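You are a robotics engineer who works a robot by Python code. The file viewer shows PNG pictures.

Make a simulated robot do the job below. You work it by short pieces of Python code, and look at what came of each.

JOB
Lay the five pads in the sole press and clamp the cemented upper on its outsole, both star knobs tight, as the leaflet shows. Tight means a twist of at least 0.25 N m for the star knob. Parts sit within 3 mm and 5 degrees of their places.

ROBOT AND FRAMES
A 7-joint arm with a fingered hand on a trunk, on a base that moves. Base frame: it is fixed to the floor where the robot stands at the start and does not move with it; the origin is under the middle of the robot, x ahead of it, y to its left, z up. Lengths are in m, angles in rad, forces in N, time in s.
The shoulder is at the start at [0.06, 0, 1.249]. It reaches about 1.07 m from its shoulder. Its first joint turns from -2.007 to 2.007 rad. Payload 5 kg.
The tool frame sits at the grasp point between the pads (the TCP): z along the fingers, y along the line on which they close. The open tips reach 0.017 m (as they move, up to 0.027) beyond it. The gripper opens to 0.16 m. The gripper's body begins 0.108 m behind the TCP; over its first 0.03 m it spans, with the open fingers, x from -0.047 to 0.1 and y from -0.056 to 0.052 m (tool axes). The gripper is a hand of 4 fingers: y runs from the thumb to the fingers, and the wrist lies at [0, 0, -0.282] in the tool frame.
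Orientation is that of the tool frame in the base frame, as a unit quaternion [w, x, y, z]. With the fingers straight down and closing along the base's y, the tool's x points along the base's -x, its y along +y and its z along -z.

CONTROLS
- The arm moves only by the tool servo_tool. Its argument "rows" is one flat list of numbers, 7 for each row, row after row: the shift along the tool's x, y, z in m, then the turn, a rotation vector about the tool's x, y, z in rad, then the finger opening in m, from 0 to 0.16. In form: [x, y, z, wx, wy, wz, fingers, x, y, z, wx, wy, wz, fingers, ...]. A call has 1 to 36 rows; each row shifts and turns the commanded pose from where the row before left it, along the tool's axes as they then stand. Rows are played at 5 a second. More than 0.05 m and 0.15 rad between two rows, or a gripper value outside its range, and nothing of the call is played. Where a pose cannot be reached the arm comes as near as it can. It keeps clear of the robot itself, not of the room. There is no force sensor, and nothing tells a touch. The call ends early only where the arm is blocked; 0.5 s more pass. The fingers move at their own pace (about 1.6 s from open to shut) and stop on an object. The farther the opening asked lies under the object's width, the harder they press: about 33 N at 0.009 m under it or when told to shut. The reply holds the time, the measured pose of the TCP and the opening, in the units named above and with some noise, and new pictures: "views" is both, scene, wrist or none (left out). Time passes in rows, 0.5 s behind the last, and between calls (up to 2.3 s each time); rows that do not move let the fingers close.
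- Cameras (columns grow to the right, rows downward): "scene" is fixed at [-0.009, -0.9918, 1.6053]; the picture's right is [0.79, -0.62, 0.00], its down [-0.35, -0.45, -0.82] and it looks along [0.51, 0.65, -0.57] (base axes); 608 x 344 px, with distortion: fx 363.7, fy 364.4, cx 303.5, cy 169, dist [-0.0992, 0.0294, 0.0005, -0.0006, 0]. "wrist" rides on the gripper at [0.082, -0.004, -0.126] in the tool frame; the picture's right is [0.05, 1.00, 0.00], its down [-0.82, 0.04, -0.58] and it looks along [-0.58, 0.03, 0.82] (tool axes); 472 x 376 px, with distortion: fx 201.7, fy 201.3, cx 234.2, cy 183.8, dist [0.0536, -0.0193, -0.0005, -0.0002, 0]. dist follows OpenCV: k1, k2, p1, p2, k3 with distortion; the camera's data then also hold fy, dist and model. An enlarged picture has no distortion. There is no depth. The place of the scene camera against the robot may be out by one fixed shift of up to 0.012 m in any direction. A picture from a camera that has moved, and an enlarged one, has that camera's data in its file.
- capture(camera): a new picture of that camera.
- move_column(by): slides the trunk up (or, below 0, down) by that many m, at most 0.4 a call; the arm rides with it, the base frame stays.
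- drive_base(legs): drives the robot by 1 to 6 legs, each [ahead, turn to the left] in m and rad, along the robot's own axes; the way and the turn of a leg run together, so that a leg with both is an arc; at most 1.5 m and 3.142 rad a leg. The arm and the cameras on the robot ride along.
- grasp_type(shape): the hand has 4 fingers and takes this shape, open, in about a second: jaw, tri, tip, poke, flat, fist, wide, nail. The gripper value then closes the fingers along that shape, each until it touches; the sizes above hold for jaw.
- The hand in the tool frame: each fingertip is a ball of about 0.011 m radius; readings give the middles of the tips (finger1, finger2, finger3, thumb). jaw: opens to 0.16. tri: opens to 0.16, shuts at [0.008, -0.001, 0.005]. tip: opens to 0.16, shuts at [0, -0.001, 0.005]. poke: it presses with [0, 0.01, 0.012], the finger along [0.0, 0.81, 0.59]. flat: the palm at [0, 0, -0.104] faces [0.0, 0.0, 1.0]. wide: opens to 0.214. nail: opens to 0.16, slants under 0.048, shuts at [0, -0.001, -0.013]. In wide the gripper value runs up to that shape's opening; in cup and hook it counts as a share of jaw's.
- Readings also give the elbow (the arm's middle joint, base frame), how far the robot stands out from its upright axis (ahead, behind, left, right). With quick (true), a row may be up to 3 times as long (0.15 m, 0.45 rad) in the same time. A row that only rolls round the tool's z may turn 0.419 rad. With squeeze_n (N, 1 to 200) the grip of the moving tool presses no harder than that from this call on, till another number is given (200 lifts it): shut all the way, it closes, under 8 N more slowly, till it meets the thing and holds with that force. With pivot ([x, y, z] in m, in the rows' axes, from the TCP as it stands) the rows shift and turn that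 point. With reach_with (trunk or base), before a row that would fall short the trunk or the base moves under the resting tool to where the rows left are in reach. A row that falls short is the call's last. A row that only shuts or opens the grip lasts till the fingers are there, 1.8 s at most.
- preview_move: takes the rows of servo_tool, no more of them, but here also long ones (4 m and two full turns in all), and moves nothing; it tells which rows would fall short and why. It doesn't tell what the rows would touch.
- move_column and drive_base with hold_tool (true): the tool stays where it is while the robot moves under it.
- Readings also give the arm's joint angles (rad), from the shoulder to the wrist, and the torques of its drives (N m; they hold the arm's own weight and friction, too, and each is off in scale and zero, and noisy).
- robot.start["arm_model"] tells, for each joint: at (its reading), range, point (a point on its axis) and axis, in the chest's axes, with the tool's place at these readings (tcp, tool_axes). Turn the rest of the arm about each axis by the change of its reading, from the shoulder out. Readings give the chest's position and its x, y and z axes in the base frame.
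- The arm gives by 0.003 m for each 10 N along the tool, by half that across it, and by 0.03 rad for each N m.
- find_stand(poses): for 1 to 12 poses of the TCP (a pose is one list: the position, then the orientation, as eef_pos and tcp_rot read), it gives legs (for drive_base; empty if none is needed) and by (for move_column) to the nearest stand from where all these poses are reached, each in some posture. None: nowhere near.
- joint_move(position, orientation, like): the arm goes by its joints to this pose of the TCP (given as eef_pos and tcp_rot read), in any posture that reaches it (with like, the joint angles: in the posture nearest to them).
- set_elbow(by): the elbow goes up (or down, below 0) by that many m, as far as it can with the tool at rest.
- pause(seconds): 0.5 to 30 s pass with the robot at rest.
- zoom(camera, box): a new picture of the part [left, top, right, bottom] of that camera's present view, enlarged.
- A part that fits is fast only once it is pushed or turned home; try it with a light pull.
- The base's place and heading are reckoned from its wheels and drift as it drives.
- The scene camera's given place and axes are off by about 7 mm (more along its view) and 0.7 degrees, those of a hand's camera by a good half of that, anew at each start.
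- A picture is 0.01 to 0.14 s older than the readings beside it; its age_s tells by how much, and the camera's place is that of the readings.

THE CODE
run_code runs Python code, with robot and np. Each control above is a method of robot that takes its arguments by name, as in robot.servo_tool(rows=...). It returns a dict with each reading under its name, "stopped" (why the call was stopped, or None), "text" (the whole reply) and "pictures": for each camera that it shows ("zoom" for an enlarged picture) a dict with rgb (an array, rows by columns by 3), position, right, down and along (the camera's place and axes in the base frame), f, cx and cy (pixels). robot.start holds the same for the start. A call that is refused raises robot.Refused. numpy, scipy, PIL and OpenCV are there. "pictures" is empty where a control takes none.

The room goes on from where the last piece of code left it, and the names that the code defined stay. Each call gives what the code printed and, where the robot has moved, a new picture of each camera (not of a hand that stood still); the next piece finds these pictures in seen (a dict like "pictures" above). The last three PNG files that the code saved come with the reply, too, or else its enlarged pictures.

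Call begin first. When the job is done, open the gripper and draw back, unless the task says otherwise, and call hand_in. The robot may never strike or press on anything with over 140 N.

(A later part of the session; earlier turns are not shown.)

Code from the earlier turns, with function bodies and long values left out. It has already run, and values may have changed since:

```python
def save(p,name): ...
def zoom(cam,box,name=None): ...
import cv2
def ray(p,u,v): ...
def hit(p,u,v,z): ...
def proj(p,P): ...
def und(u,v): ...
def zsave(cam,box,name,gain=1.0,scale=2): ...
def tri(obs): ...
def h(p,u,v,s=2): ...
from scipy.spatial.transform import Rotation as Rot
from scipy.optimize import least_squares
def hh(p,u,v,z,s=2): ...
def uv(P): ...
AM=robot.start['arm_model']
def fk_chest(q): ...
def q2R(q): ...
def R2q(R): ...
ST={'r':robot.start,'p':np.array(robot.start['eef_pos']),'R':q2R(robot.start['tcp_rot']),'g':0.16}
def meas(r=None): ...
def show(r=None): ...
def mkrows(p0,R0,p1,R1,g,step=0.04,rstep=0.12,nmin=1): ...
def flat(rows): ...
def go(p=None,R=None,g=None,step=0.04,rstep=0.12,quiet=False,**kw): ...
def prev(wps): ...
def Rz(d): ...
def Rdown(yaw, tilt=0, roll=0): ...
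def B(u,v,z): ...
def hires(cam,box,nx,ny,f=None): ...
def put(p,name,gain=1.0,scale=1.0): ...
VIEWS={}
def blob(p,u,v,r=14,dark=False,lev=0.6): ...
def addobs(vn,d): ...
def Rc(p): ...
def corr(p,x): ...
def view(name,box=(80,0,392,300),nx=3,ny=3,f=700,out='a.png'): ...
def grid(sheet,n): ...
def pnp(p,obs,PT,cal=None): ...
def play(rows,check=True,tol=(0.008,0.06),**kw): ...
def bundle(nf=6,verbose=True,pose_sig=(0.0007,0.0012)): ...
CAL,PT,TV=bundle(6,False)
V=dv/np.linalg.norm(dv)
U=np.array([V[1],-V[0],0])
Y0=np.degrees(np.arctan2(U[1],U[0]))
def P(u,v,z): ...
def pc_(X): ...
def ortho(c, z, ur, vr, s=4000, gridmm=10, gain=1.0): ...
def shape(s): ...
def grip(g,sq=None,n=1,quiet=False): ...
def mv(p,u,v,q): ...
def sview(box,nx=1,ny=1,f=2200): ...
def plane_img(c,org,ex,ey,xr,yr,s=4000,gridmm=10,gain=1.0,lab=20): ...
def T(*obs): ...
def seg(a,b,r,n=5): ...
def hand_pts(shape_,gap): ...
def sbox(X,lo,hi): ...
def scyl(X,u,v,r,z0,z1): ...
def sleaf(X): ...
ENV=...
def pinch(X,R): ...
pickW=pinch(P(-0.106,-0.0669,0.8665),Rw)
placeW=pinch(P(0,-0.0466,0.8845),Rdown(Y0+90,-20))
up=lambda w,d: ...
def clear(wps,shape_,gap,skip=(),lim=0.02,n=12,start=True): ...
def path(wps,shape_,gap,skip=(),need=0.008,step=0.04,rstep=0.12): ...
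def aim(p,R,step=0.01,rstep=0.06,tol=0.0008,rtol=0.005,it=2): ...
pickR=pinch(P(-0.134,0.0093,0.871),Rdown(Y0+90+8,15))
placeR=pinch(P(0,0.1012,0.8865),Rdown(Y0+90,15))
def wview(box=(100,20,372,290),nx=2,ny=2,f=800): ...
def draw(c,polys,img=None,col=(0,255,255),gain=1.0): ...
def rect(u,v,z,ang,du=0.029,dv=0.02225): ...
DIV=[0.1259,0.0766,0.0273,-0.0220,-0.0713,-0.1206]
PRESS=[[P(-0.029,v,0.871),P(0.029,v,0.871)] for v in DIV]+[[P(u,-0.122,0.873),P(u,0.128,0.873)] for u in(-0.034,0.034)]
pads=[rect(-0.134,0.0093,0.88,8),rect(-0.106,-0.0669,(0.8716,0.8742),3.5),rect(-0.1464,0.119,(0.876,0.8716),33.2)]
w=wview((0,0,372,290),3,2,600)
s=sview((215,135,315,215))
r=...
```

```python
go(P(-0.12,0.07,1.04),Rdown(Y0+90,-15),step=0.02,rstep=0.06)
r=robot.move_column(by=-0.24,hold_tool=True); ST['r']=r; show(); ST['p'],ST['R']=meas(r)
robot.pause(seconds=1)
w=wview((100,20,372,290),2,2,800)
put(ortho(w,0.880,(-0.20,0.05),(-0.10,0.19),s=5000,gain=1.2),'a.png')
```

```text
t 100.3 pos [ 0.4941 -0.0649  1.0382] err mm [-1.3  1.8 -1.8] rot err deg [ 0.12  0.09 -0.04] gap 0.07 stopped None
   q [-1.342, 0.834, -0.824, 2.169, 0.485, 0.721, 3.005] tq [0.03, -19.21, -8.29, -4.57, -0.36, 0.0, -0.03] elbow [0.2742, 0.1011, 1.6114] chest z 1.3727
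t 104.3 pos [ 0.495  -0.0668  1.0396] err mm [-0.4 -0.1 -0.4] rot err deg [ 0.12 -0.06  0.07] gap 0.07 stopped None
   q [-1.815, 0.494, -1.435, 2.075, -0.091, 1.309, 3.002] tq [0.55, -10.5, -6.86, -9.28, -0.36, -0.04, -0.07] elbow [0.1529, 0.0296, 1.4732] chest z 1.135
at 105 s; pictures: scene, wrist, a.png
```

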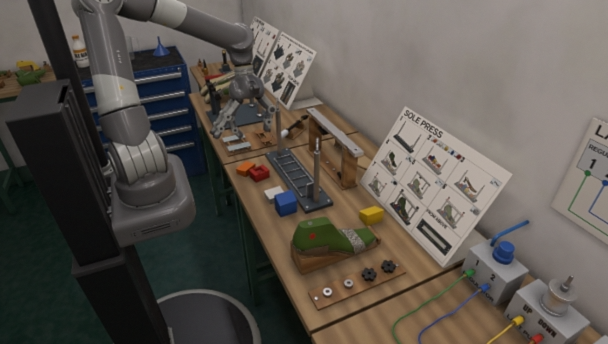

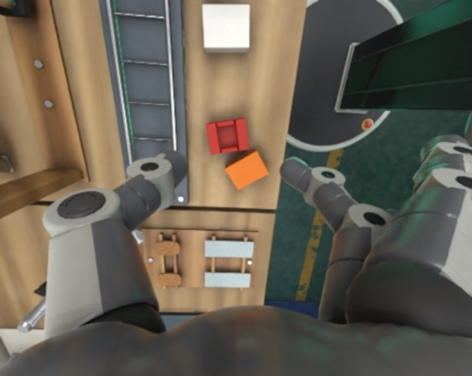

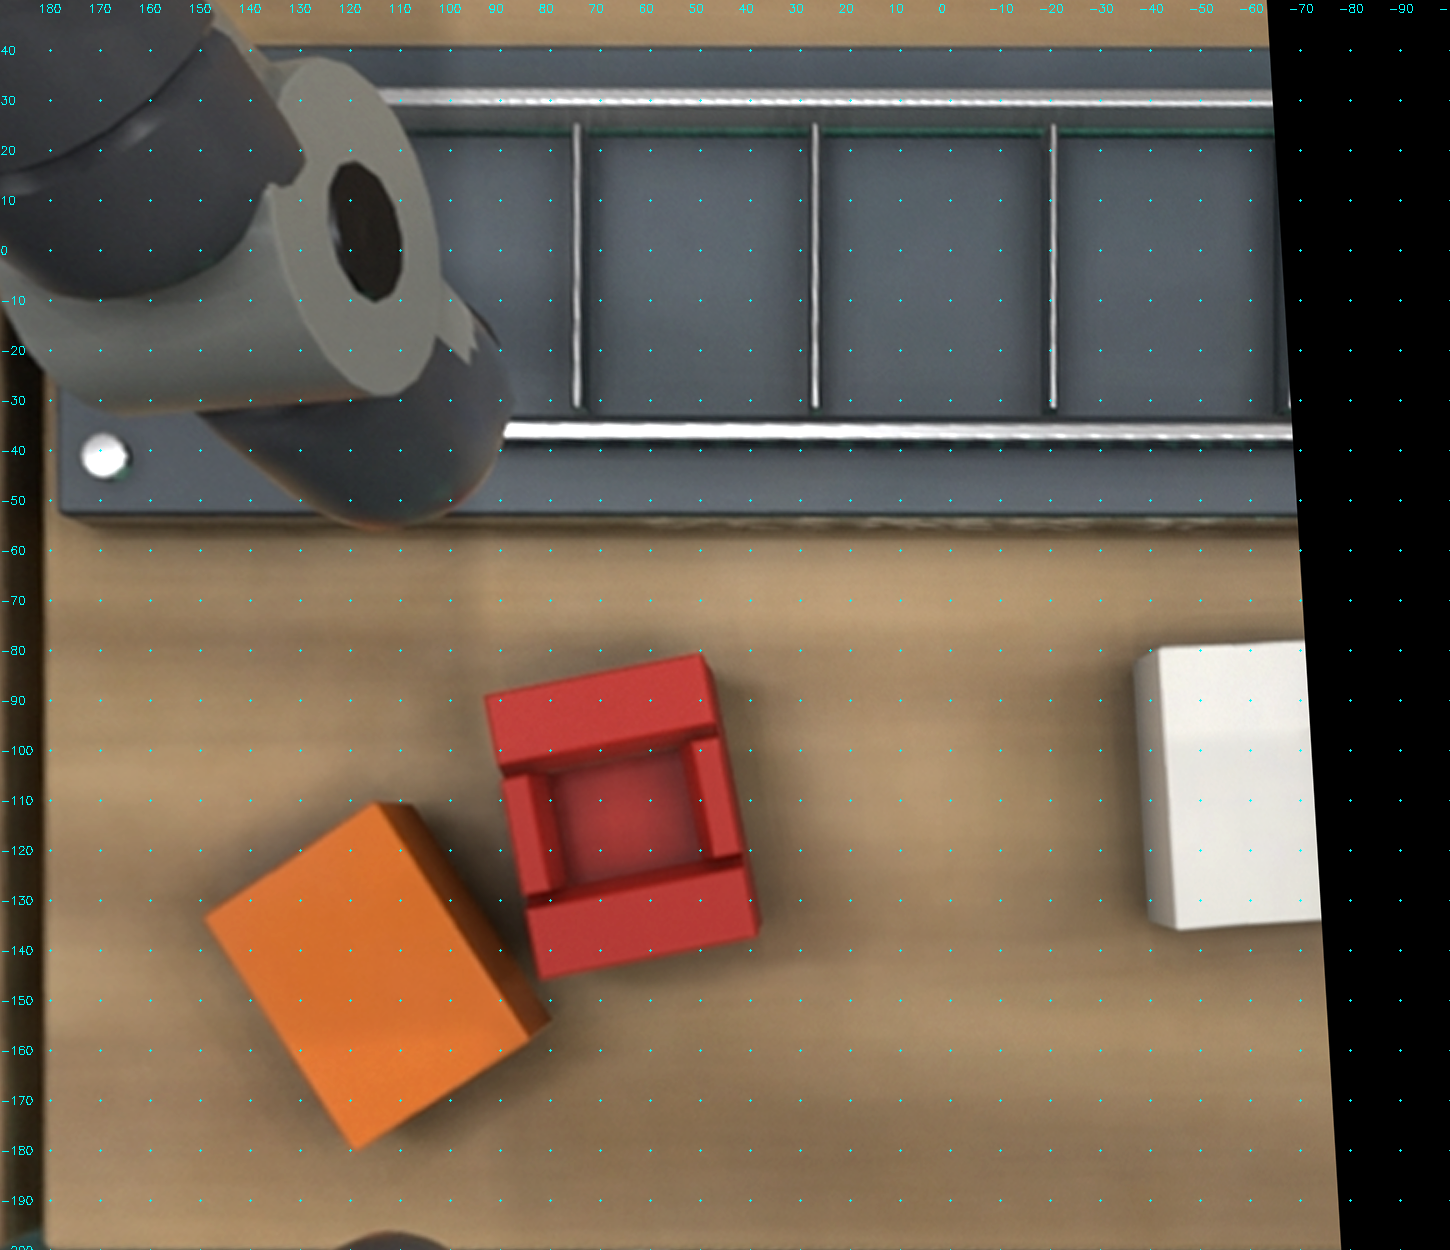

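```python
AX=np.array(AM['axis']);AX/=np.linalg.norm(AX,axis=1)[:,None];AP=np.array(AM['point']);AT=np.array(AM['at']);RNG=np.array(AM['range'])
R00=np.array(AM['tool_axes']).T;u_,_,vt_=np.linalg.svd(R00);R00=u_@vt_
CH=np.array(ST['r']['chest position']);CR=np.array(ST['r']['chest axes']).T
print(CR)
CR=Rz(np.degrees(-0.2322))
def rod(a,t):
    K=np.array([[0,-a[2],a[1]],[a[2],0,-a[0]],[-a[1],a[0],0]]);return np.eye(3)+np.sin(t)*K+(1-np.cos(t))*K@K
def fk(q,cz):
    R=CR.copy();t=np.array([CH[0],CH[1],cz]);ps=[];ax=[]
    for i in range(7):
        ps.append(R@AP[i]+t);ax.append(R@AX[i]);Ri=rod(AX[i],q[i]-AT[i]);t=t+R@(AP[i]-Ri@AP[i]);R=R@Ri
    p=R@np.array(AM['tcp'])+t;ps=np.array(ps);ax=np.array(ax)
    return p,R@R00,np.r_[np.cross(ax,p-ps).T,ax.T],ps
def swivel(ps):
    s,e,w=ps[1],ps[3],ps[5];n=(w-s)/np.linalg.norm(w-s);upv=np.array([0,0,1.])-n*n[2];upv/=np.linalg.norm(upv);l=np.cross(upv,n)
    return np.degrees(np.arctan2((e-s)@l,(e-s)@upv))
def ik(p,R,cz,q0,sw=None,it=60):
    q=np.array(q0,float)
    for i in range(it):
        pp,RR,J,ps=fk(q,cz);e=np.r_[p-pp,Rot.from_matrix(R@RR.T).as_rotvec()*0.3];J=J*np.array([1,1,1,.3,.3,.3])[:,None]
        if sw is not None:
            s0=swivel(ps);g=np.array([(swivel(fk(q+1e-4*np.eye(7)[k],cz)[3])-s0)/1e-4 if k<4 else 0 for k in range(7)])
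            e=np.r_[e,(sw-s0)*0.003];J=np.r_[J,[g*0.003]]
        if np.linalg.norm(e)<1e-5: break
        dq=J.T@np.linalg.solve(J@J.T+1e-5*np.eye(len(e)),e);q+=dq*min(1,0.4/np.abs(dq).max())
    return q,np.linalg.norm(e)
qn=np.array(ST['r']['joint angles']);pp,RR,J,ps=fk(qn,CH[2]);print(pp-meas()[0],swivel(ps))
pickR=pinch(P(-0.1132,0.0655,0.871),Rdown(Y0+90+11,15))
pickB=pinch(P(-0.098,-0.135,0.888),Rdown(Y0+90+1.4,-8));placeB=pinch(P(0,0.057,0.902),Rdown(Y0+90,-8))
pickO=pinch(P(-0.1464,0.119,0.867),Rdown(Y0+90+33.2,-30));placeO=pinch(P(0,-0.0959,0.885),Rdown(Y0+90,-30))
poses=dict(pickR=pickR,placeR=placeR,pickW=pickW,placeW=placeW,pickB=pickB,placeB=placeB,pickO=pickO,placeO=placeO)
for cz in [1.0,1.13]:
  for sw in [0,30,55]:
    print('cz',cz,'sw',sw)
    for k,w in poses.items():
        q,e=ik(*w,cz,[-1.0,0.6,-0.8,2.1,0.3,1.1,2.6],sw)
        print('  ',k,np.round(q,2),'%.4f'%e,np.round(pc_(fk(q,cz)[3][3]),2))
```

```text
[[ 0.9732  0.2301  0.    ]
 [-0.2301  0.9732  0.0001]
 [ 0.     -0.0001  1.    ]]
[0.0001 0.0006 0.0012] 30.591828525317315
cz 1.0 sw 0
   pickR [-0.26  0.07  0.    2.24  0.09  0.99  2.7 ] 0.0000 [-0.41 -0.09  1.38]
   placeR [-0.28  0.28  0.    1.91  0.04  1.05  2.93] 0.0000 [-0.33 -0.06  1.36]
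   pickW [-0.37  0.09  0.    2.26 -0.71  1.11  3.41] 0.0000 [-0.4  -0.08  1.38]
   placeW [-0.33  0.31  0.    1.9  -0.73  1.27  3.31] 0.0000 [-0.32 -0.06  1.36]
   pickB [-0.79 -0.   -0.76  2.25 -0.46  1.06  2.97] 0.0001 [-0.43 -0.1   1.39]
   placeB [-0.41  0.31  0.    1.81 -0.5   1.27  3.26] 0.0000 [-0.33 -0.04  1.36]
   pickO [-0.96  0.21  0.    2.16 -0.91  1.23  3.53] 0.0000 [-0.4  -0.01  1.37]
   placeO [-0.32  0.34  0.    1.92 -0.93  1.33  3.39] 0.0000 [-0.31 -0.05  1.35]
cz 1.0 sw 30
   pickR [-1.59  0.49 -1.54  2.24  0.48  1.32  2.13] 0.0000 [-0.43  0.08  1.34]
   placeR [-1.2   0.54 -1.16  1.91  0.47  1.35  2.43] 0.0000 [-0.36  0.08  1.32]
   pickW [-1.67  0.49 -1.5   2.26 -0.1   1.04  2.84] 0.0000 [-0.45  0.08  1.34]
   placeW [-1.21  0.56 -1.12  1.9  -0.16  1.21  2.85] 0.0000 [-0.36  0.09  1.32]
   pickB [-1.49  0.47 -1.68  2.25  0.11  1.12  2.36] 0.0000 [-0.42  0.06  1.35]
   placeB [-1.28  0.55 -1.12  1.81  0.01  1.34  2.79] 0.0000 [-0.37  0.09  1.32]
   pickO [-2.04  0.53 -1.27  2.16 -0.3   1.07  3.05] 0.0000 [-0.53  0.1   1.33]
   placeO [-1.18  0.58 -1.08  1.92 -0.34  1.18  2.97] 0.0000 [-0.35  0.09  1.31]
cz 1.0 sw 55
   pickR [-1.56  0.88 -1.7   2.24  0.58  1.74  1.75] 0.0000 [-0.43  0.19  1.25]
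   placeR [-1.33  0.89 -1.51  1.91  0.63  1.73  2.08] 0.0000 [-0.36  0.18  1.24]
   pickW [-1.66  0.89 -1.67  2.26  0.29  1.23  2.34] 0.0000 [-0.46  0.2   1.25]
   placeW [-1.35  0.9  -1.48  1.9   0.21  1.38  2.43] 0.0000 [-0.36  0.19  1.24]
   pickB [-1.39  0.86 -1.79  2.25  0.39  1.4   1.9 ] 0.0000 [-0.38  0.17  1.26]
   placeB [-1.41  0.88 -1.5   1.81  0.3   1.57  2.4 ] 0.0000 [-0.38  0.19  1.24]
   pickO [-2.13  0.91 -1.55  2.16  0.14  1.18  2.56] 0.0000 [-0.6   0.18  1.24]
   placeO [-1.33  0.92 -1.45  1.92  0.09  1.27  2.54] 0.0000 [-0.36  0.19  1.23]
cz 1.13 sw 0
   pickR [-0.26  0.35  0.    2.32  0.39  0.6   2.57] 0.0000 [-0.31 -0.06  1.48]
   placeR [-0.28  0.49  0.    2.    0.25  0.73  2.87] 0.0000 [-0.26 -0.05  1.45]
   pickW [-0.37  0.38  0.    2.33 -0.78  0.73  3.76] 0.0000 [-0.3  -0.04  1.48]
   placeW [-0.33  0.52  0.    1.98 -0.72  0.95  3.56] 0.0000 [-0.26 -0.03  1.45]
   pickB [-0.03  0.27  0.    2.35 -0.43  0.62  3.22] 0.0000 [-0.33 -0.1   1.49]
   placeB [-0.41  0.49  0.    1.91 -0.43  0.93  3.43] 0.0000 [-0.27 -0.02  1.45]
   pickO [-0.96  0.49  0.    2.21 -0.96  0.92  3.87] 0.0000 [-0.35  0.07  1.45]
   placeO [-0.32  0.56  0.    1.98 -0.94  1.04  3.67] 0.0000 [-0.24 -0.03  1.44]
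cz 1.13 sw 30
   pickR [-1.19  0.62 -1.04  2.32  0.87  1.04  1.95] 0.0000 [-0.35  0.1   1.43]
   placeR [-1.    0.7  -0.89  2.    0.77  1.09  2.31] 0.0000 [-0.3   0.1   1.41]
   pickW [-1.26  0.63 -1.    2.33  0.18  0.66  2.93] 0.0000 [-0.36  0.12  1.43]
   placeW [-1.02  0.72 -0.86  1.98  0.04  0.89  2.97] 0.0000 [-0.3   0.11  1.4 ]
   pickB [-1.06  0.57 -1.16  2.35  0.48  0.75  2.32] 0.0000 [-0.33  0.07  1.45]
   placeB [-1.11  0.69 -0.89  1.92  0.25  1.02  2.84] 0.0000 [-0.32  0.12  1.41]
   pickO [-1.73  0.7  -0.88  2.21 -0.13  0.73  3.24] 0.0000 [-0.48  0.17  1.41]
   placeO [-0.99  0.75 -0.83  1.98 -0.2   0.87  3.16] 0.0000 [-0.29  0.11  1.4 ]
cz 1.13 sw 55
   pickR [-1.39  0.99 -1.36  2.32  0.96  1.5   1.66] 0.0000 [-0.37  0.21  1.33]
   placeR [-1.23  1.02 -1.28  2.    0.93  1.51  2.02] 0.0000 [-0.32  0.2   1.32]
   pickW [-1.48  1.01 -1.32  2.33  0.68  0.95  2.34] 0.0000 [-0.4   0.22  1.33]
   placeW [-1.25  1.04 -1.25  1.98  0.49  1.12  2.49] 0.0000 [-0.33  0.21  1.32]
   pickB [-1.22  0.96 -1.44  2.35  0.79  1.12  1.86] 0.0000 [-0.32  0.18  1.35]
   placeB [-1.33  1.01 -1.29  1.91  0.58  1.31  2.43] 0.0000 [-0.35  0.21  1.33]
   pickO [-1.97  1.05 -1.24  2.21  0.45  0.9   2.63] 0.0000 [-0.57  0.23  1.31]
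   placeO [-1.23  1.06 -1.22  1.98  0.34  1.01  2.64] 0.0000 [-0.32  0.21  1.31]
at 105 s; pictures: none, as the robot has not moved
```

```python
r=robot.set_elbow(by=-0.14); ST['r']=r; show(); ST['p'],ST['R']=meas(r)
def sim(wps,verbose=False,q=None):
    q=np.array(ST['r']['joint angles']) if q is None else np.array(q);cz=ST['r']['chest position'][2];p0,R0=ST['p'],ST['R'];mm=(9,0);m6=9;mj=0
    for p1,R1 in wps:
        rv=Rot.from_matrix(R0.T@R1).as_rotvec();n=max(1,int(np.linalg.norm(p1-p0)/0.02),int(np.linalg.norm(rv)/0.1))
        for t in np.linspace(0,1,n+1)[1:]:
            q,e=ik(p0+(p1-p0)*t,R0@Rot.from_rotvec(rv*t).as_matrix(),cz,q)
            m=np.minimum(q-RNG[:,0],RNG[:,1]-q);mm=min(mm,(float(m.min()),int(m.argmin())+1));m6=min(m6,abs(q[5]))
            if e>1e-3: mm=(-1,0)
        if verbose: print('   sim',np.round(q,2),'sw',round(swivel(fk(q,cz)[3])))
        p0,R0=p1,R1
    return mm,m6,q
def go(p=None,R=None,g=None,step=0.03,rstep=0.10,quiet=False,force=False,**kw):
    p=ST['p'] if p is None else np.array(p,float); R=ST['R'] if R is None else R; g=ST['g'] if g is None else g
    mm,m6,q=sim([(p,R)])
    if not force and (mm[0]<0.06 or m6<0.35): raise RuntimeError(f'joint margin {mm} q6 {m6} {q}')
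    r=play(mkrows(ST['p'],ST['R'],p,R,g,step,rstep),**kw)
    if not quiet: show(); print('   predicted',np.round(q,2))
    return r
print(sim([up(pickR,0.1),pickR,up(pickR,0.05),up(placeR,0.035),placeR],True))
ENV['red']=lambda X:sbox(X,(-0.146,0.038,0.85),(-0.08,0.093,0.88))
clear([up(pickR,0.1),pickR,up(pickR,0.05),up(placeR,0.035),placeR],'tip',0.072,skip=['red'])
```

```text
t 107.4 pos [ 0.4947 -0.0661  1.0404] err mm [-0.3  0.7  0.8] rot err deg [0. 0. 0.] gap 0.07 stopped None
   q [-1.798, 1.056, -1.756, 2.073, 0.276, 1.677, 2.358] tq [0.38, -16.23, -10.82, -6.54, -0.61, -0.28, 0.0] elbow [0.1537, 0.1721, 1.3298] chest z 1.1335
   sim [-1.52  0.73 -1.54  2.27  0.65  1.47  1.89] sw 44
   sim [-1.34  0.87 -1.27  2.32  0.96  1.34  1.74] sw 47
   sim [-1.43  0.79 -1.4   2.31  0.8   1.39  1.83] sw 45
   sim [-1.24  0.95 -1.3   1.99  0.85  1.51  2.07] sw 52
   sim [-1.22  1.   -1.25  2.    0.93  1.47  2.04] sw 53
((0.1757550623976616, 1), np.float64(1.3438687459673921), array([-1.2153,  1.0006, -1.2483,  1.999 ,  0.9315,  1.4714,  2.0397]))
clear: {'table': (8.8, 'f2', 1, 1.0), 'plate': (8.1, 'thumb', 1, 1.0), 'rails': (5.7, 'thumb', 4, 1.0), 'postF': (14.9, 'palm', 3, 1.0), 'orange': (13.8, 'f1', 4, 1.0)}
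at 107 s; pictures: scene, wrist
```

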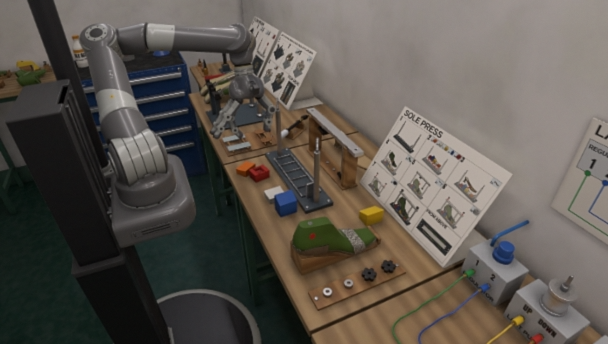

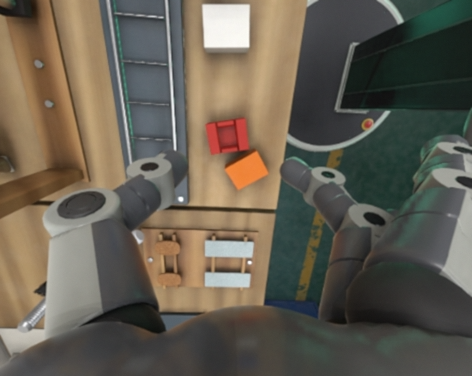

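```python
pickR=pinch(P(-0.1131,0.0659,0.871),Rdown(Y0+90+11.1,15))
go(*up(pickR,0.1),step=0.015,rstep=0.06,g=0.074)
aim(*up(pickR,0.03),step=0.007)
pads=[rect(-0.1131,0.0659,0.88,11.1),rect(-0.106,-0.0669,(0.8716,0.8742),3.5),rect(-0.1464,0.119,(0.876,0.8716),33.2)]
w=wview((60,20,372,260),2,2,700);put(draw(w,PRESS+pads),'a.png')
```

```text
t 109.8 pos [ 0.4987 -0.0731  0.9743] err mm [-0.5  0.3 -1.3] rot err deg [-0.38  0.07  0.03] gap 0.0727 stopped None
   q [-1.527, 0.747, -1.546, 2.272, 0.656, 1.478, 1.881] tq [-0.11, -12.81, -8.59, -7.65, 0.18, 0.59, 0.09] elbow [0.2223, 0.085, 1.4181] chest z 1.1335
   predicted [-1.52  0.73 -1.54  2.27  0.65  1.47  1.89]
t 112.8 pos [ 0.4999 -0.074   0.9069] err mm [ 0.7 -0.6  1.3] rot err deg [ 0.03 -0.17 -0.08] gap 0.0727 stopped None
   q [-1.403, 0.84, -1.365, 2.314, 0.866, 1.393, 1.778] tq [-0.1, -15.45, -9.07, -5.83, 0.11, 0.58, 0.0] elbow [0.2644, 0.0979, 1.3872] chest z 1.1335
at 113 s; pictures: scene, wrist, a.png
```

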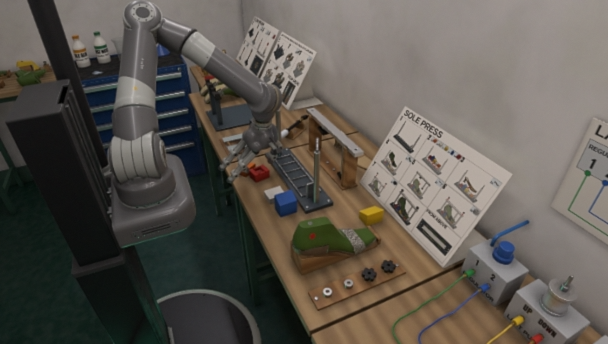

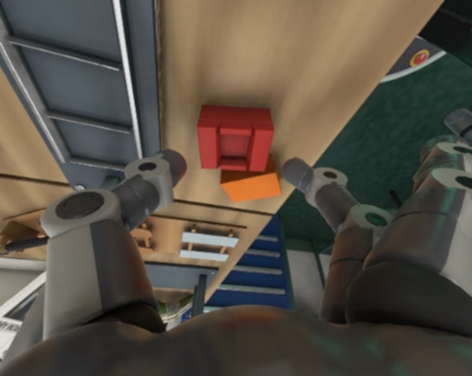

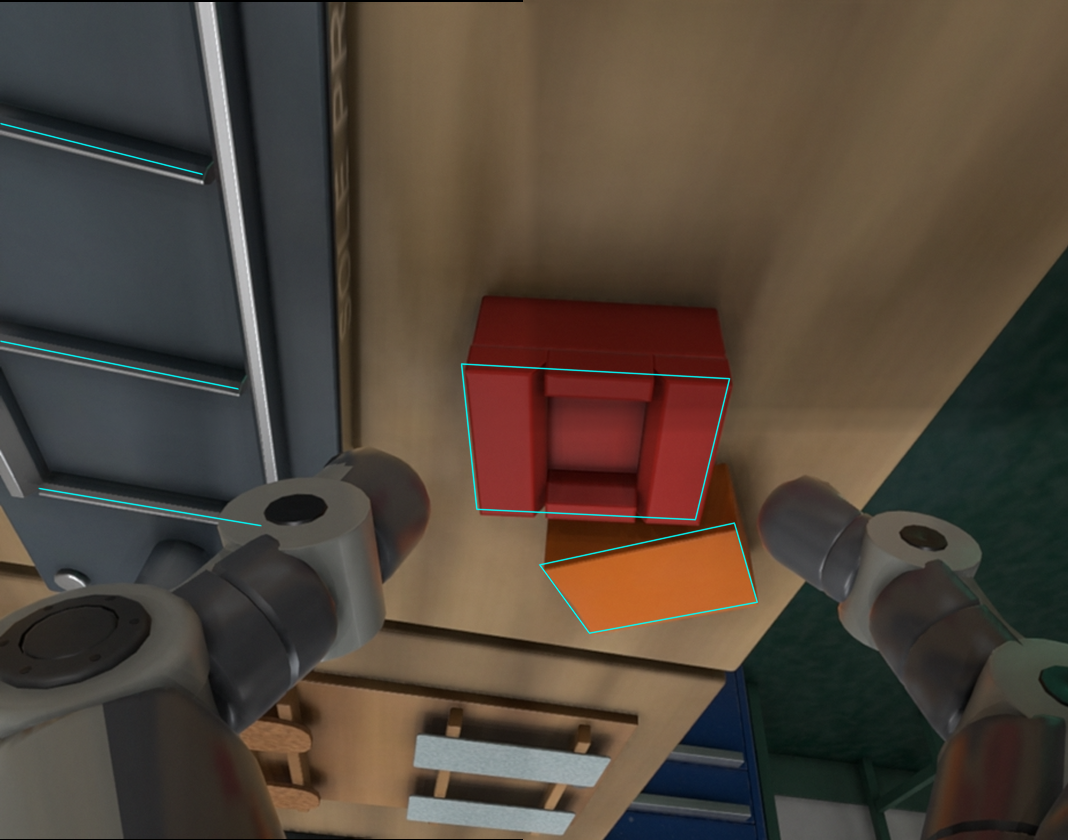

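```python
aim(*pickR,step=0.005,it=1)
grip(0.062); grip(0.04,sq=10,n=2)
GR=meas()
go(*up(pickR,0.04),step=0.008)
print(ST['r']['fingertips'])
def held(polys,G,now=None):
    p,R=now or meas(); return [[p+R@(G[1].T@(X-G[0])) for X in pl] for pl in polys]
def boxw(u,v,z0,z1,ang):
    a=rect(u,v,z0,ang);b=rect(u,v,z1,ang);return [a,b]+[[a[i],b[i]] for i in range(4)]
mR=boxw(-0.1131,0.0659,0.85,0.88,11.1)
w=wview((120,60,352,260),2,2,1000);put(draw(w,PRESS+held(mR,GR)),'a.png')
```

```text
t 114.9 pos [ 0.5007 -0.0737  0.8745] err mm [ 1.5 -0.3 -1.1] rot err deg [ 0.03 -0.19  0.08] gap 0.0727 stopped None
   q [-1.351, 0.892, -1.281, 2.323, 0.963, 1.363, 1.73] tq [-0.15, -16.02, -9.07, -5.44, 0.13, 0.49, -0.01] elbow [0.28, 0.1046, 1.3655] chest z 1.1335
gap 0.0619 tips [[0.03, 0.1245, -0.014], [0.0004, 0.0411, 0.006], [-0.0296, 0.1238, -0.0131], [-0.0011, -0.0445, 0.0044]]
gap 0.0533 tips [[0.0294, 0.1027, 0.0013], [0.0005, 0.0373, 0.0056], [-0.0297, 0.1038, 0.0004], [-0.0006, -0.0388, 0.004]]
t 118.7 pos [ 0.4984 -0.0728  0.9135] err mm [-0.8  0.6 -2.1] rot err deg [-0.13 -0.19  0.08] gap 0.0531 stopped None
   q [-1.417, 0.824, -1.382, 2.314, 0.845, 1.395, 1.794] tq [0.69, -15.29, -8.51, -6.65, 0.25, 0.64, -0.03] elbow [0.2567, 0.0944, 1.391] chest z 1.1335
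   predicted [-1.42  0.82 -1.38  2.31  0.84  1.4   1.79]
[[0.0301, 0.0952, 0.0047], [0.0005, 0.0373, 0.0056], [-0.0293, 0.0939, 0.0054], [-0.0006, -0.0388, 0.004]]
at 119 s; pictures: scene, wrist, a.png
```

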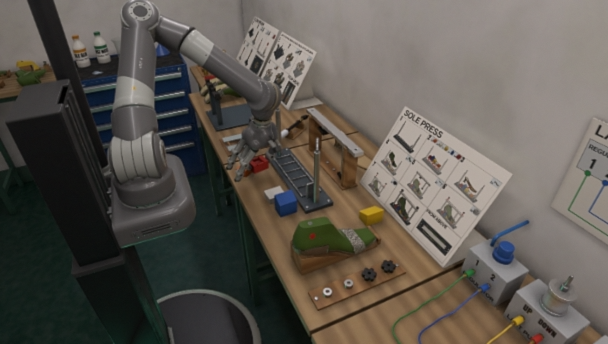

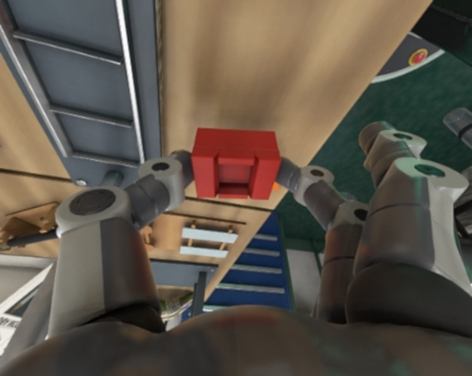

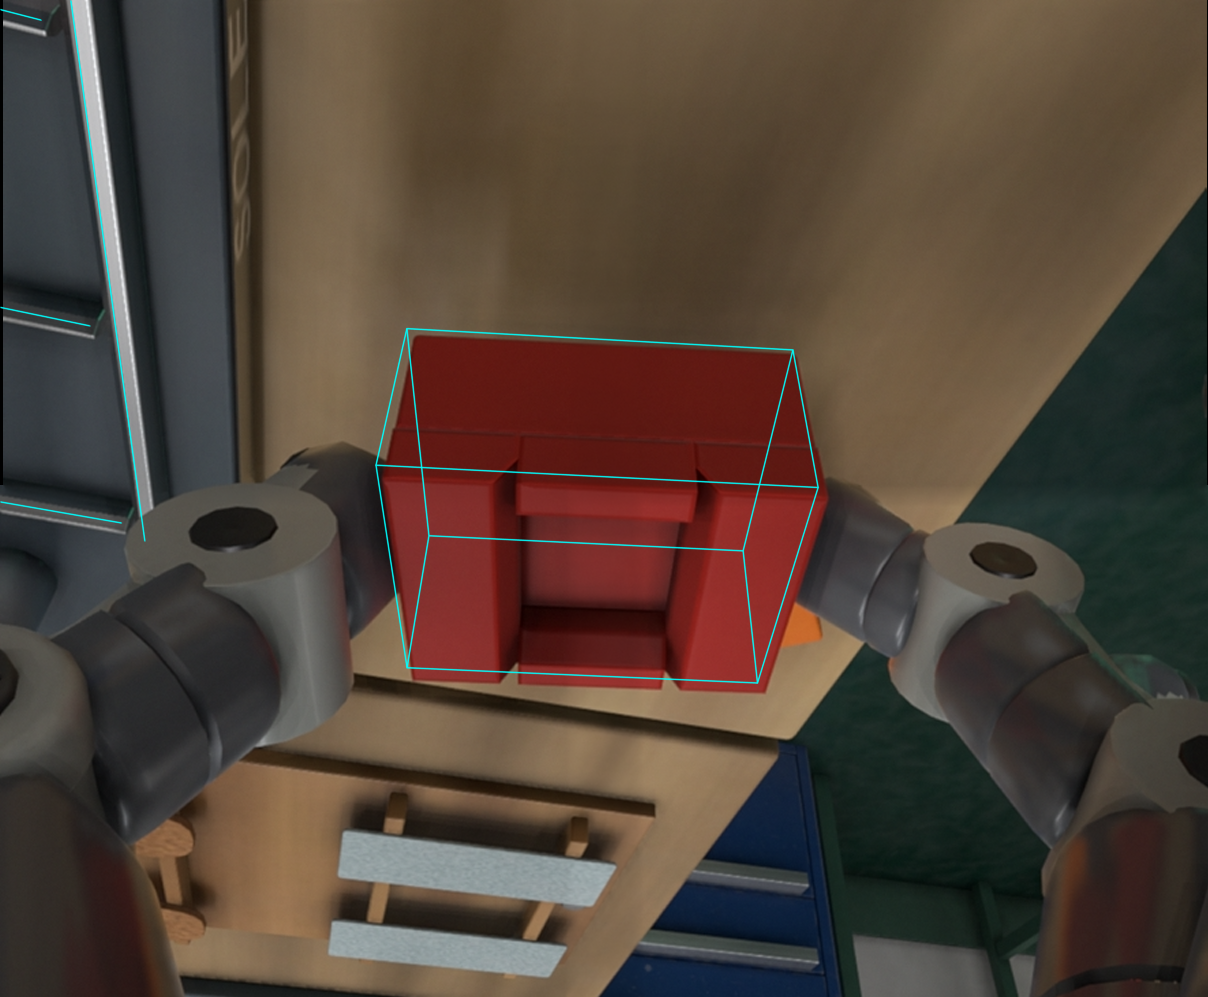

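```python
_hp=hand_pts
def hand_pts(shape_,gap):
    L=_hp(shape_,gap)
    for x,nm in [(0.03,'f1'),(-0.03,'f3')]:
        if shape_ in('tip','nail') or (shape_=='tri' and x<0):
            y=gap/2+0.065
            L[nm]=np.r_[L[nm],np.array(seg((x,0.04,-0.108),(x,min(y,0.1),0.005),0.013,9))]
    return L
RP=np.array([U,V,[0,0,1]]).T   # press axes -> base
def toolpose(c):
    # tool pose that goes with a (corrected) wrist picture
    return c['position']-Rc(c)@TC[1].T@TC[0], Rc(c)@TC[1].T
# camera-in-tool from all stored views with readings (averages the rounding)
ps_=[];rs_=[]
for k,p in VIEWS.items():
    if 'meas' in p:
        c=corr(p,CAL);pm,Rm=p['meas'];ps_.append(Rm.T@(c['position']-pm));rs_.append(Rm.T@Rc(c))
TC=(np.mean(ps_,0),Rot.from_matrix(rs_).mean().as_matrix());print(TC[0],np.std(ps_,0))
def fitpose(obs,p0,R0,sp=0.004,sr=0.08,spx=1.0):
    # obs: list of (view, object point, pixel)
    def res(x):
        R=Rot.from_rotvec(x[3:]).as_matrix()@R0
        return np.r_[np.concatenate([(proj(c,p0+x[:3]+R@np.array(X))[0]-o)/spx for c,X,o in obs]),x[:3]/sp,x[3:]/sr]
    s=least_squares(res,np.zeros(6),x_scale=0.001)
    print('  fit shift(press) mm',np.round(RP.T@s.x[:3]*1000,1),'rot deg',np.round(np.degrees(RP.T@s.x[3:]),2),'res px',np.round(s.fun[:-6]*spx,1))
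    return p0+s.x[:3],Rot.from_rotvec(s.x[3:]).as_matrix()@R0
def inhand(obj,tool): return tool[1].T@(obj[0]-tool[0]),tool[1].T@obj[1]
def objat(tool,ih): return tool[0]+tool[1]@ih[0],tool[1]@ih[1]
def toolfor(obj,ih):
    R=obj[1]@ih[1].T; return obj[0]-R@ih[0],R
def PO(u,v,z,ang=0): return P(u,v,z),RP@Rz(ang)
a_,b_=0.029,0.02225
IH=inhand(PO(-0.1131,0.0659,0.85,11.1),GR);tp=toolpose(w)
ob=fitpose([(w,(a_,-b_,0),(414,336)),(w,(-a_,-b_,0),(795,352)),(w,(a_,-b_,.03),(385,473)),(w,(-a_,-b_,.03),(827,493)),(w,(a_,b_,.03),(412,679)),(w,(-a_,b_,.03),(766,692))],*objat(tp,IH),sp=0.002,spx=2)
IH=inhand(ob,tp)
CELL=dict(red=0.1012,blue=0.052,yellow=0.0027,white=-0.0466,orange=-0.0959)
tgt=toolfor(PO(0,CELL['red'],0.864),IH);print(pc_(tgt[0]),pc_(placeR[0]))
clear([up(tgt,0.04),up(tgt,0.002)],'tip',0.058,skip=['red'])
go(*up(tgt,0.04),step=0.012,rstep=0.05)
aim(*up(tgt,0.014),step=0.006)
def boxo(ob,h0,h1=None):
    h1=h0 if h1 is None else h1
    c=[(-a_,-b_),(a_,-b_),(a_,b_),(-a_,b_),(-a_,-b_)]
    lo=[ob[0]+ob[1]@np.array([x,y,0]) for x,y in c];hi=[ob[0]+ob[1]@np.array([x,y,h0 if y<0 else h1]) for x,y in c]
    return [lo,hi]+[[lo[i],hi[i]] for i in range(4)]
w=wview((100,20,372,260),2,2,900);put(draw(w,PRESS+boxo(objat(toolpose(w),IH),0.03)),'a.png',1.3)
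s=sview((245,135,325,185));put(draw(s,PRESS+boxo(objat(toolpose(w),IH),0.03),gain=1.4),'b.png',scale=2)
```

```text
[ 0.0804 -0.0055 -0.1282] [0.0008 0.0009 0.0007]
  fit shift(press) mm [-0.3 -0.1  1.3] rot deg [ 0.99 -0.61  0.08] res px [-2.3  1.3  2.8  3.7 -0.9 -0.3  0.6 -1.7  0.8 -0.8 -0.9 -2.2]
[-0.      0.1001  0.887 ] [-0.002   0.1     0.8911]
clear: {'table': (14.8, 'f1', 1, 1.0), 'plate': (8.6, 'f2', 1, 1.0), 'rails': (0.2, 'f2', 1, 1.0), 'postF': (12.9, 'palm', 1, 0.09), 'orange': (6.7, 'f1', 1, 1.0)}
t 121.3 pos [ 0.6182 -0.063   0.9255] err mm [-0.9  1.  -1.5] rot err deg [-0.15 -0.35 -0.14] gap 0.0531 stopped None
   q [-1.251, 0.967, -1.316, 1.974, 0.833, 1.527, 2.082] tq [-0.12, -20.64, -11.89, -5.65, 0.42, 0.53, -0.04] elbow [0.317, 0.0966, 1.3447] chest z 1.1335
   predicted [-1.24  0.97 -1.32  1.97  0.83  1.54  2.08]
t 123.5 pos [ 0.6193 -0.0614  0.9018] err mm [0.2 2.6 0.8] rot err deg [-0.01  0.18  0.09] gap 0.0531 stopped None
   q [-1.222, 1.004, -1.271, 1.97, 0.885, 1.508, 2.063] tq [0.18, -20.25, -11.53, -5.71, 0.26, 0.59, 0.01] elbow [0.3248, 0.0988, 1.3319] chest z 1.1335
at 124 s; pictures: scene, wrist, a.png, b.png
```

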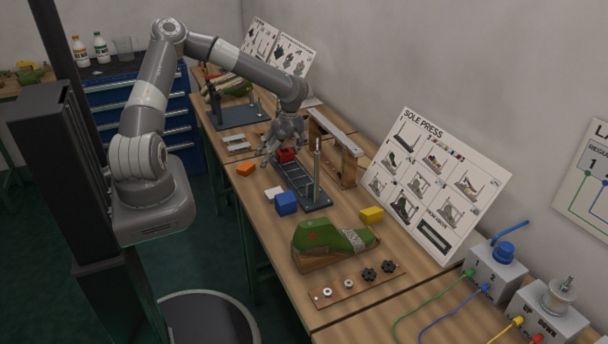

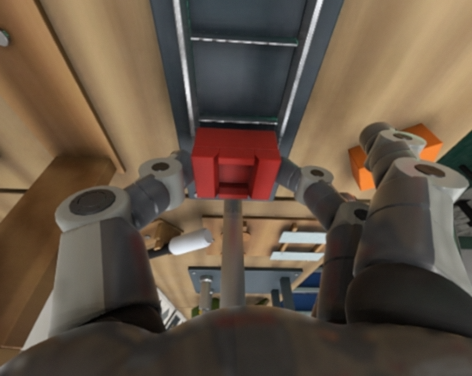

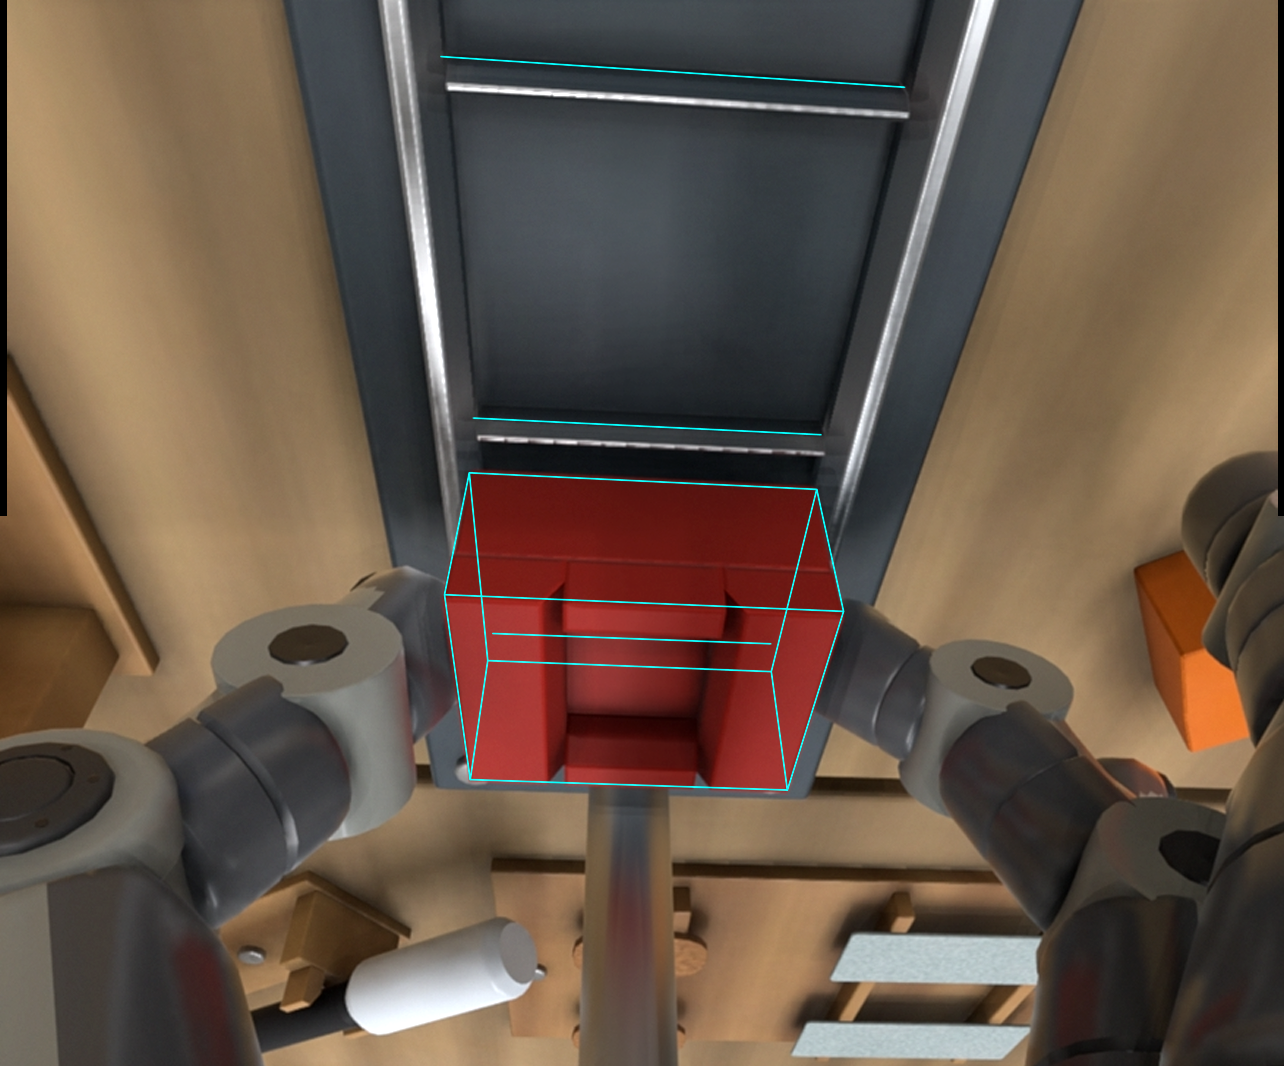

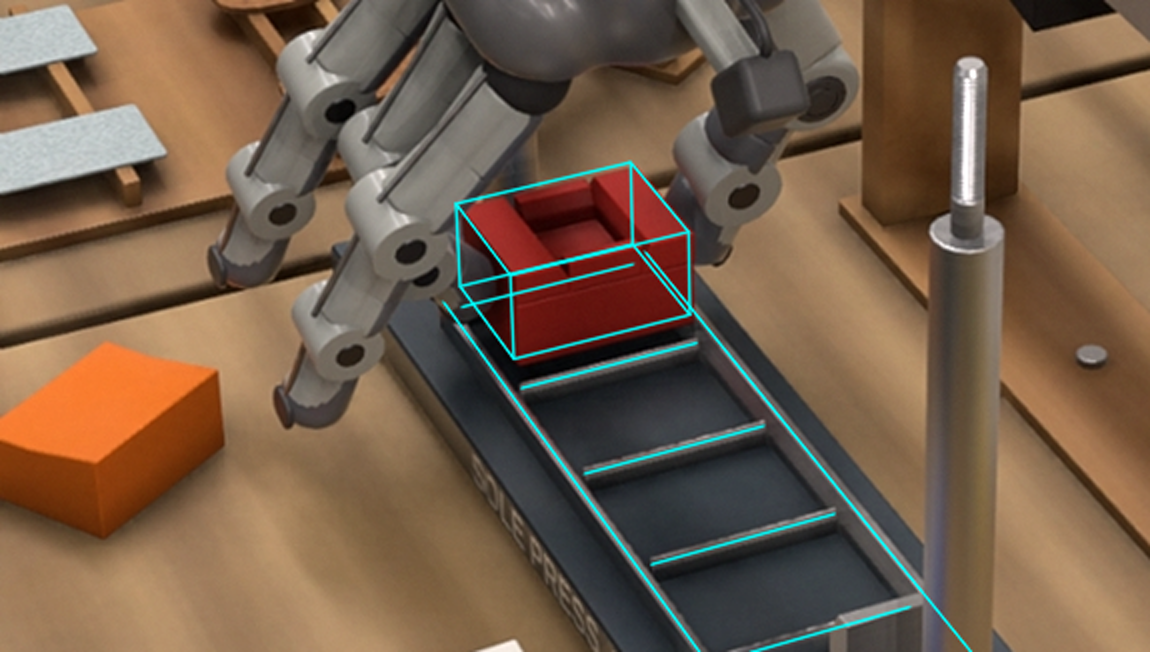

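```python
from scipy.ndimage import map_coordinates,gaussian_filter1d
def profiles(c,A,Bp,n,search,avg=3):
    ts=(np.arange(n)+0.5)/n;X=np.array(A)+np.outer(ts,np.array(Bp)-np.array(A))
    ok=((X-c['position'])@c['along'])>0.03
    if ok.sum()<2: return []
    X=X[ok];ts=ts[ok];px=proj(c,X);d=px[-1]-px[0];d/=np.linalg.norm(d);nn=np.array([-d[1],d[0]]);H,W=c['rgb'].shape[:2];out=[]
    s=np.arange(-search,search+0.01,0.5)
    if 'fl' not in c: c['fl']=c['rgb'].astype(np.float32)
    for t,x,p in zip(ts,X,px):
        if not(search+14<p[0]<W-search-14 and search+3<p[1]<H-search-3): continue
        g=p+s[:,None,None]*nn+np.arange(-avg,avg+1)[None,:,None]*d
        pr=np.stack([map_coordinates(c['fl'][...,k],[g[...,1],g[...,0]],order=1).mean(1) for k in range(3)],1)
        out.append((t,x,p,nn,s,pr))
    return out
def detect(c,A,Bp,kind,n=10,search=12,minc=25):
    res=[]
    for t,x,p,nn,s,pr in profiles(c,A,Bp,n,search):
        if kind=='ridge':
            g=gaussian_filter1d(pr.min(1),1.5);i=g.argmax();lo=np.percentile(g,25)
            if g[i]-lo<minc*1.6: continue
            th=(g[i]+lo)/2;a=i;b=i
            while a>0 and g[a]>th:a-=1
            while b<len(g)-1 and g[b]>th:b+=1
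            if a==0 or b==len(g)-1: continue
            sa=np.interp(th,[g[a],g[a+1]],[s[a],s[a+1]]);sb=np.interp(th,[g[b],g[b-1]],[s[b],s[b-1]]);o=(sa+sb)/2
        else:
            g=np.linalg.norm(gaussian_filter1d(pr,2,axis=0,order=1),axis=1)*2;i=g.argmax()
            if i in(0,len(g)-1) or g[i]<minc/8: continue
            o=s[i]+0.5*0.5*(g[i-1]-g[i+1])/(g[i-1]-2*g[i]+g[i+1])
        res.append((t,p+nn*o,nn))
    return res
D=[]
for vn,c in TV.items():
    for i,v in enumerate(DIV):
        for t,o,nn in detect(c,P(-0.025,v,0.8715),P(0.025,v,0.8715),'ridge',6,6): D.append((c,0,i,t,o,nn))
    for i,u in enumerate([-0.0342,0.0342]):
        for t,o,nn in detect(c,P(u,-0.115,0.873),P(u,0.12,0.873),'ridge',12,9): D.append((c,1,i,t,o,nn))
def res(x):
    return np.array([(proj(c,P(-0.025+0.05*t,x[i],x[6]) if k==0 else P(x[7+i],-0.115+0.235*t,x[9]))[0]-o)@nn for c,k,i,t,o,nn in D])
s=least_squares(res,np.r_[DIV,0.871,-0.034,0.034,0.873],loss='cauchy',f_scale=0.5,x_scale=0.001)
print(len(D),np.round(s.x*1000,2),np.median(np.abs(s.fun)))
PM=s.x
```

```text
765 [ 125.67   76.54   27.31  -21.85  -71.01 -120.08  872.67  -34.29   34.14  873.79] 0.12759668581309758
at 124 s; pictures: none, as the robot has not moved
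```

```python
DIV=list(PM[:6]);ZD=PM[6];ZR=PM[9]
CELL=dict(zip(['red','blue','yellow','white','orange'],(PM[:5]+PM[1:6])/2))
PRESS=[[P(-0.029,v,ZD),P(0.029,v,ZD)] for v in DIV]+[[P(u,-0.122,ZR),P(u,0.128,ZR)] for u in(-0.0342,0.0342)]
def pressfeat(divs=range(6),vr=(-0.115,0.12)):
    return [(P(-0.025,DIV[i],ZD),P(0.025,DIV[i],ZD),'ridge',8) for i in divs]+[(P(u,vr[0],ZR),P(u,vr[1],ZR),'ridge',24) for u in(-0.0342,0.0342)]
def locate(c,feats,pts=(),sp=0.002,sr=0.003,searches=(40,12,6),verbose=True):
    x=np.zeros(6)
    def app(x):
        q=dict(c);q['position']=c['position']+x[:3];q['right'],q['down'],q['along']=(Rot.from_rotvec(x[3:]).as_matrix()@Rc(c)).T;return q
    c['fl']=c['rgb'].astype(np.float32)
    for se in searches:
        cc=app(x);X=[];o=[];N=[]
        for A,Bp,kind,n in feats:
            for t,oo,nn in detect(cc,A,Bp,kind,n,se): X.append(A+(Bp-A)*t);o.append(oo);N.append(nn)
        X,o,N=map(np.array,(X,o,N));sc_=max(1.0,se/8)
        def res(x):
            cc=app(x);e=((proj(cc,X)-o)*N).sum(1)/sc_ if len(X) else np.zeros(0)
            e=np.sign(e)*np.sqrt(np.log1p(e**2))*0.7
            e2=[(proj(cc,Xp)[0]-op)/1.0 for Xp,op in pts]
            return np.r_[e,np.ravel(e2),x[:3]/sp,x[3:]/sr]
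        x=least_squares(res,x,x_scale=0.001).x
    cc=app(x);e=((proj(cc,X)-o)*N).sum(1) if len(X) else np.zeros(1)
    if verbose: print('  locate n',len(X),'inl',int((np.abs(e)<1.5).sum()),'med px %.2f'%np.median(np.abs(e)),'shift mm',np.round(RP.T@x[:3]*1000,2),'mrad',np.round(RP.T@x[3:]*1000,1))
    return cc
def report(ob,tgt_):
    e=RP.T@(ob[0]-tgt_[0]);er=RP.T@Rot.from_matrix(ob[1]@tgt_[1].T).as_rotvec()
    print('  object - target: mm',np.round(e*1000,2),'deg',np.round(np.degrees(er),2)); return e,er
seat=PO(0,CELL['red'],0.864)
c=locate(w,pressfeat([1,2,3],(-0.03,0.075)));report(objat(toolpose(c),IH),seat);report(objat(toolpose(w),IH),seat)
for i in range(2):
    r=robot.pause(seconds=1);ST['r']=r;show()
    w=wview((100,0,372,260),2,2,900)
    c=locate(w,pressfeat([1,2,3],(-0.03,0.075)));report(objat(toolpose(c),IH),seat);report(objat(toolpose(w),IH),seat)
put(draw(c,PRESS+boxo(objat(toolpose(c),IH),0.03)),'a.png',1.3)
```

```text
locate n 24 inl 24 med px 0.19 shift mm [ 0.16 -2.5   0.19] mrad [-0.8  0.3 -1.4]
  object - target: mm [ 0.67  1.25 13.78] deg [-0.01  0.25 -0.09]
  object - target: mm [ 0.39  3.84 13.67] deg [ 0.03  0.23 -0.01]
t 124.5 pos [ 0.6192 -0.0614  0.902 ] err mm [0.1 2.6 1. ] rot err deg [-0.01  0.18  0.09] gap 0.0531 stopped None
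   q [-1.222, 1.004, -1.272, 1.972, 0.887, 1.508, 2.063] tq [0.31, -20.91, -11.33, -5.63, 0.38, 0.57, -0.03] elbow [0.3248, 0.0988, 1.3319] chest z 1.1335
  locate n 24 inl 24 med px 0.20 shift mm [ 0.17 -2.48  0.21] mrad [-0.7  0.3 -1.5]
  object - target: mm [ 0.7   1.19 13.93] deg [ 0.   0.2 -0.1]
  object - target: mm [ 0.41  3.76 13.8 ] deg [ 0.05  0.19 -0.01]
t 125.5 pos [ 0.6192 -0.0614  0.902 ] err mm [0.1 2.6 1. ] rot err deg [-0.01  0.18  0.09] gap 0.0531 stopped None
   q [-1.222, 1.004, -1.272, 1.972, 0.887, 1.508, 2.063] tq [0.16, -21.2, -11.98, -5.57, 0.32, 0.57, -0.03] elbow [0.3248, 0.0988, 1.3319] chest z 1.1335
  locate n 19 inl 19 med px 0.10 shift mm [ 0.23 -2.49  0.16] mrad [-0.6  0.3 -1.1]
  object - target: mm [ 0.72  1.21 13.9 ] deg [ 0.01  0.2  -0.07]
  object - target: mm [ 0.41  3.76 13.8 ] deg [ 0.05  0.18 -0.01]
at 126 s; pictures: scene, wrist, a.png
```

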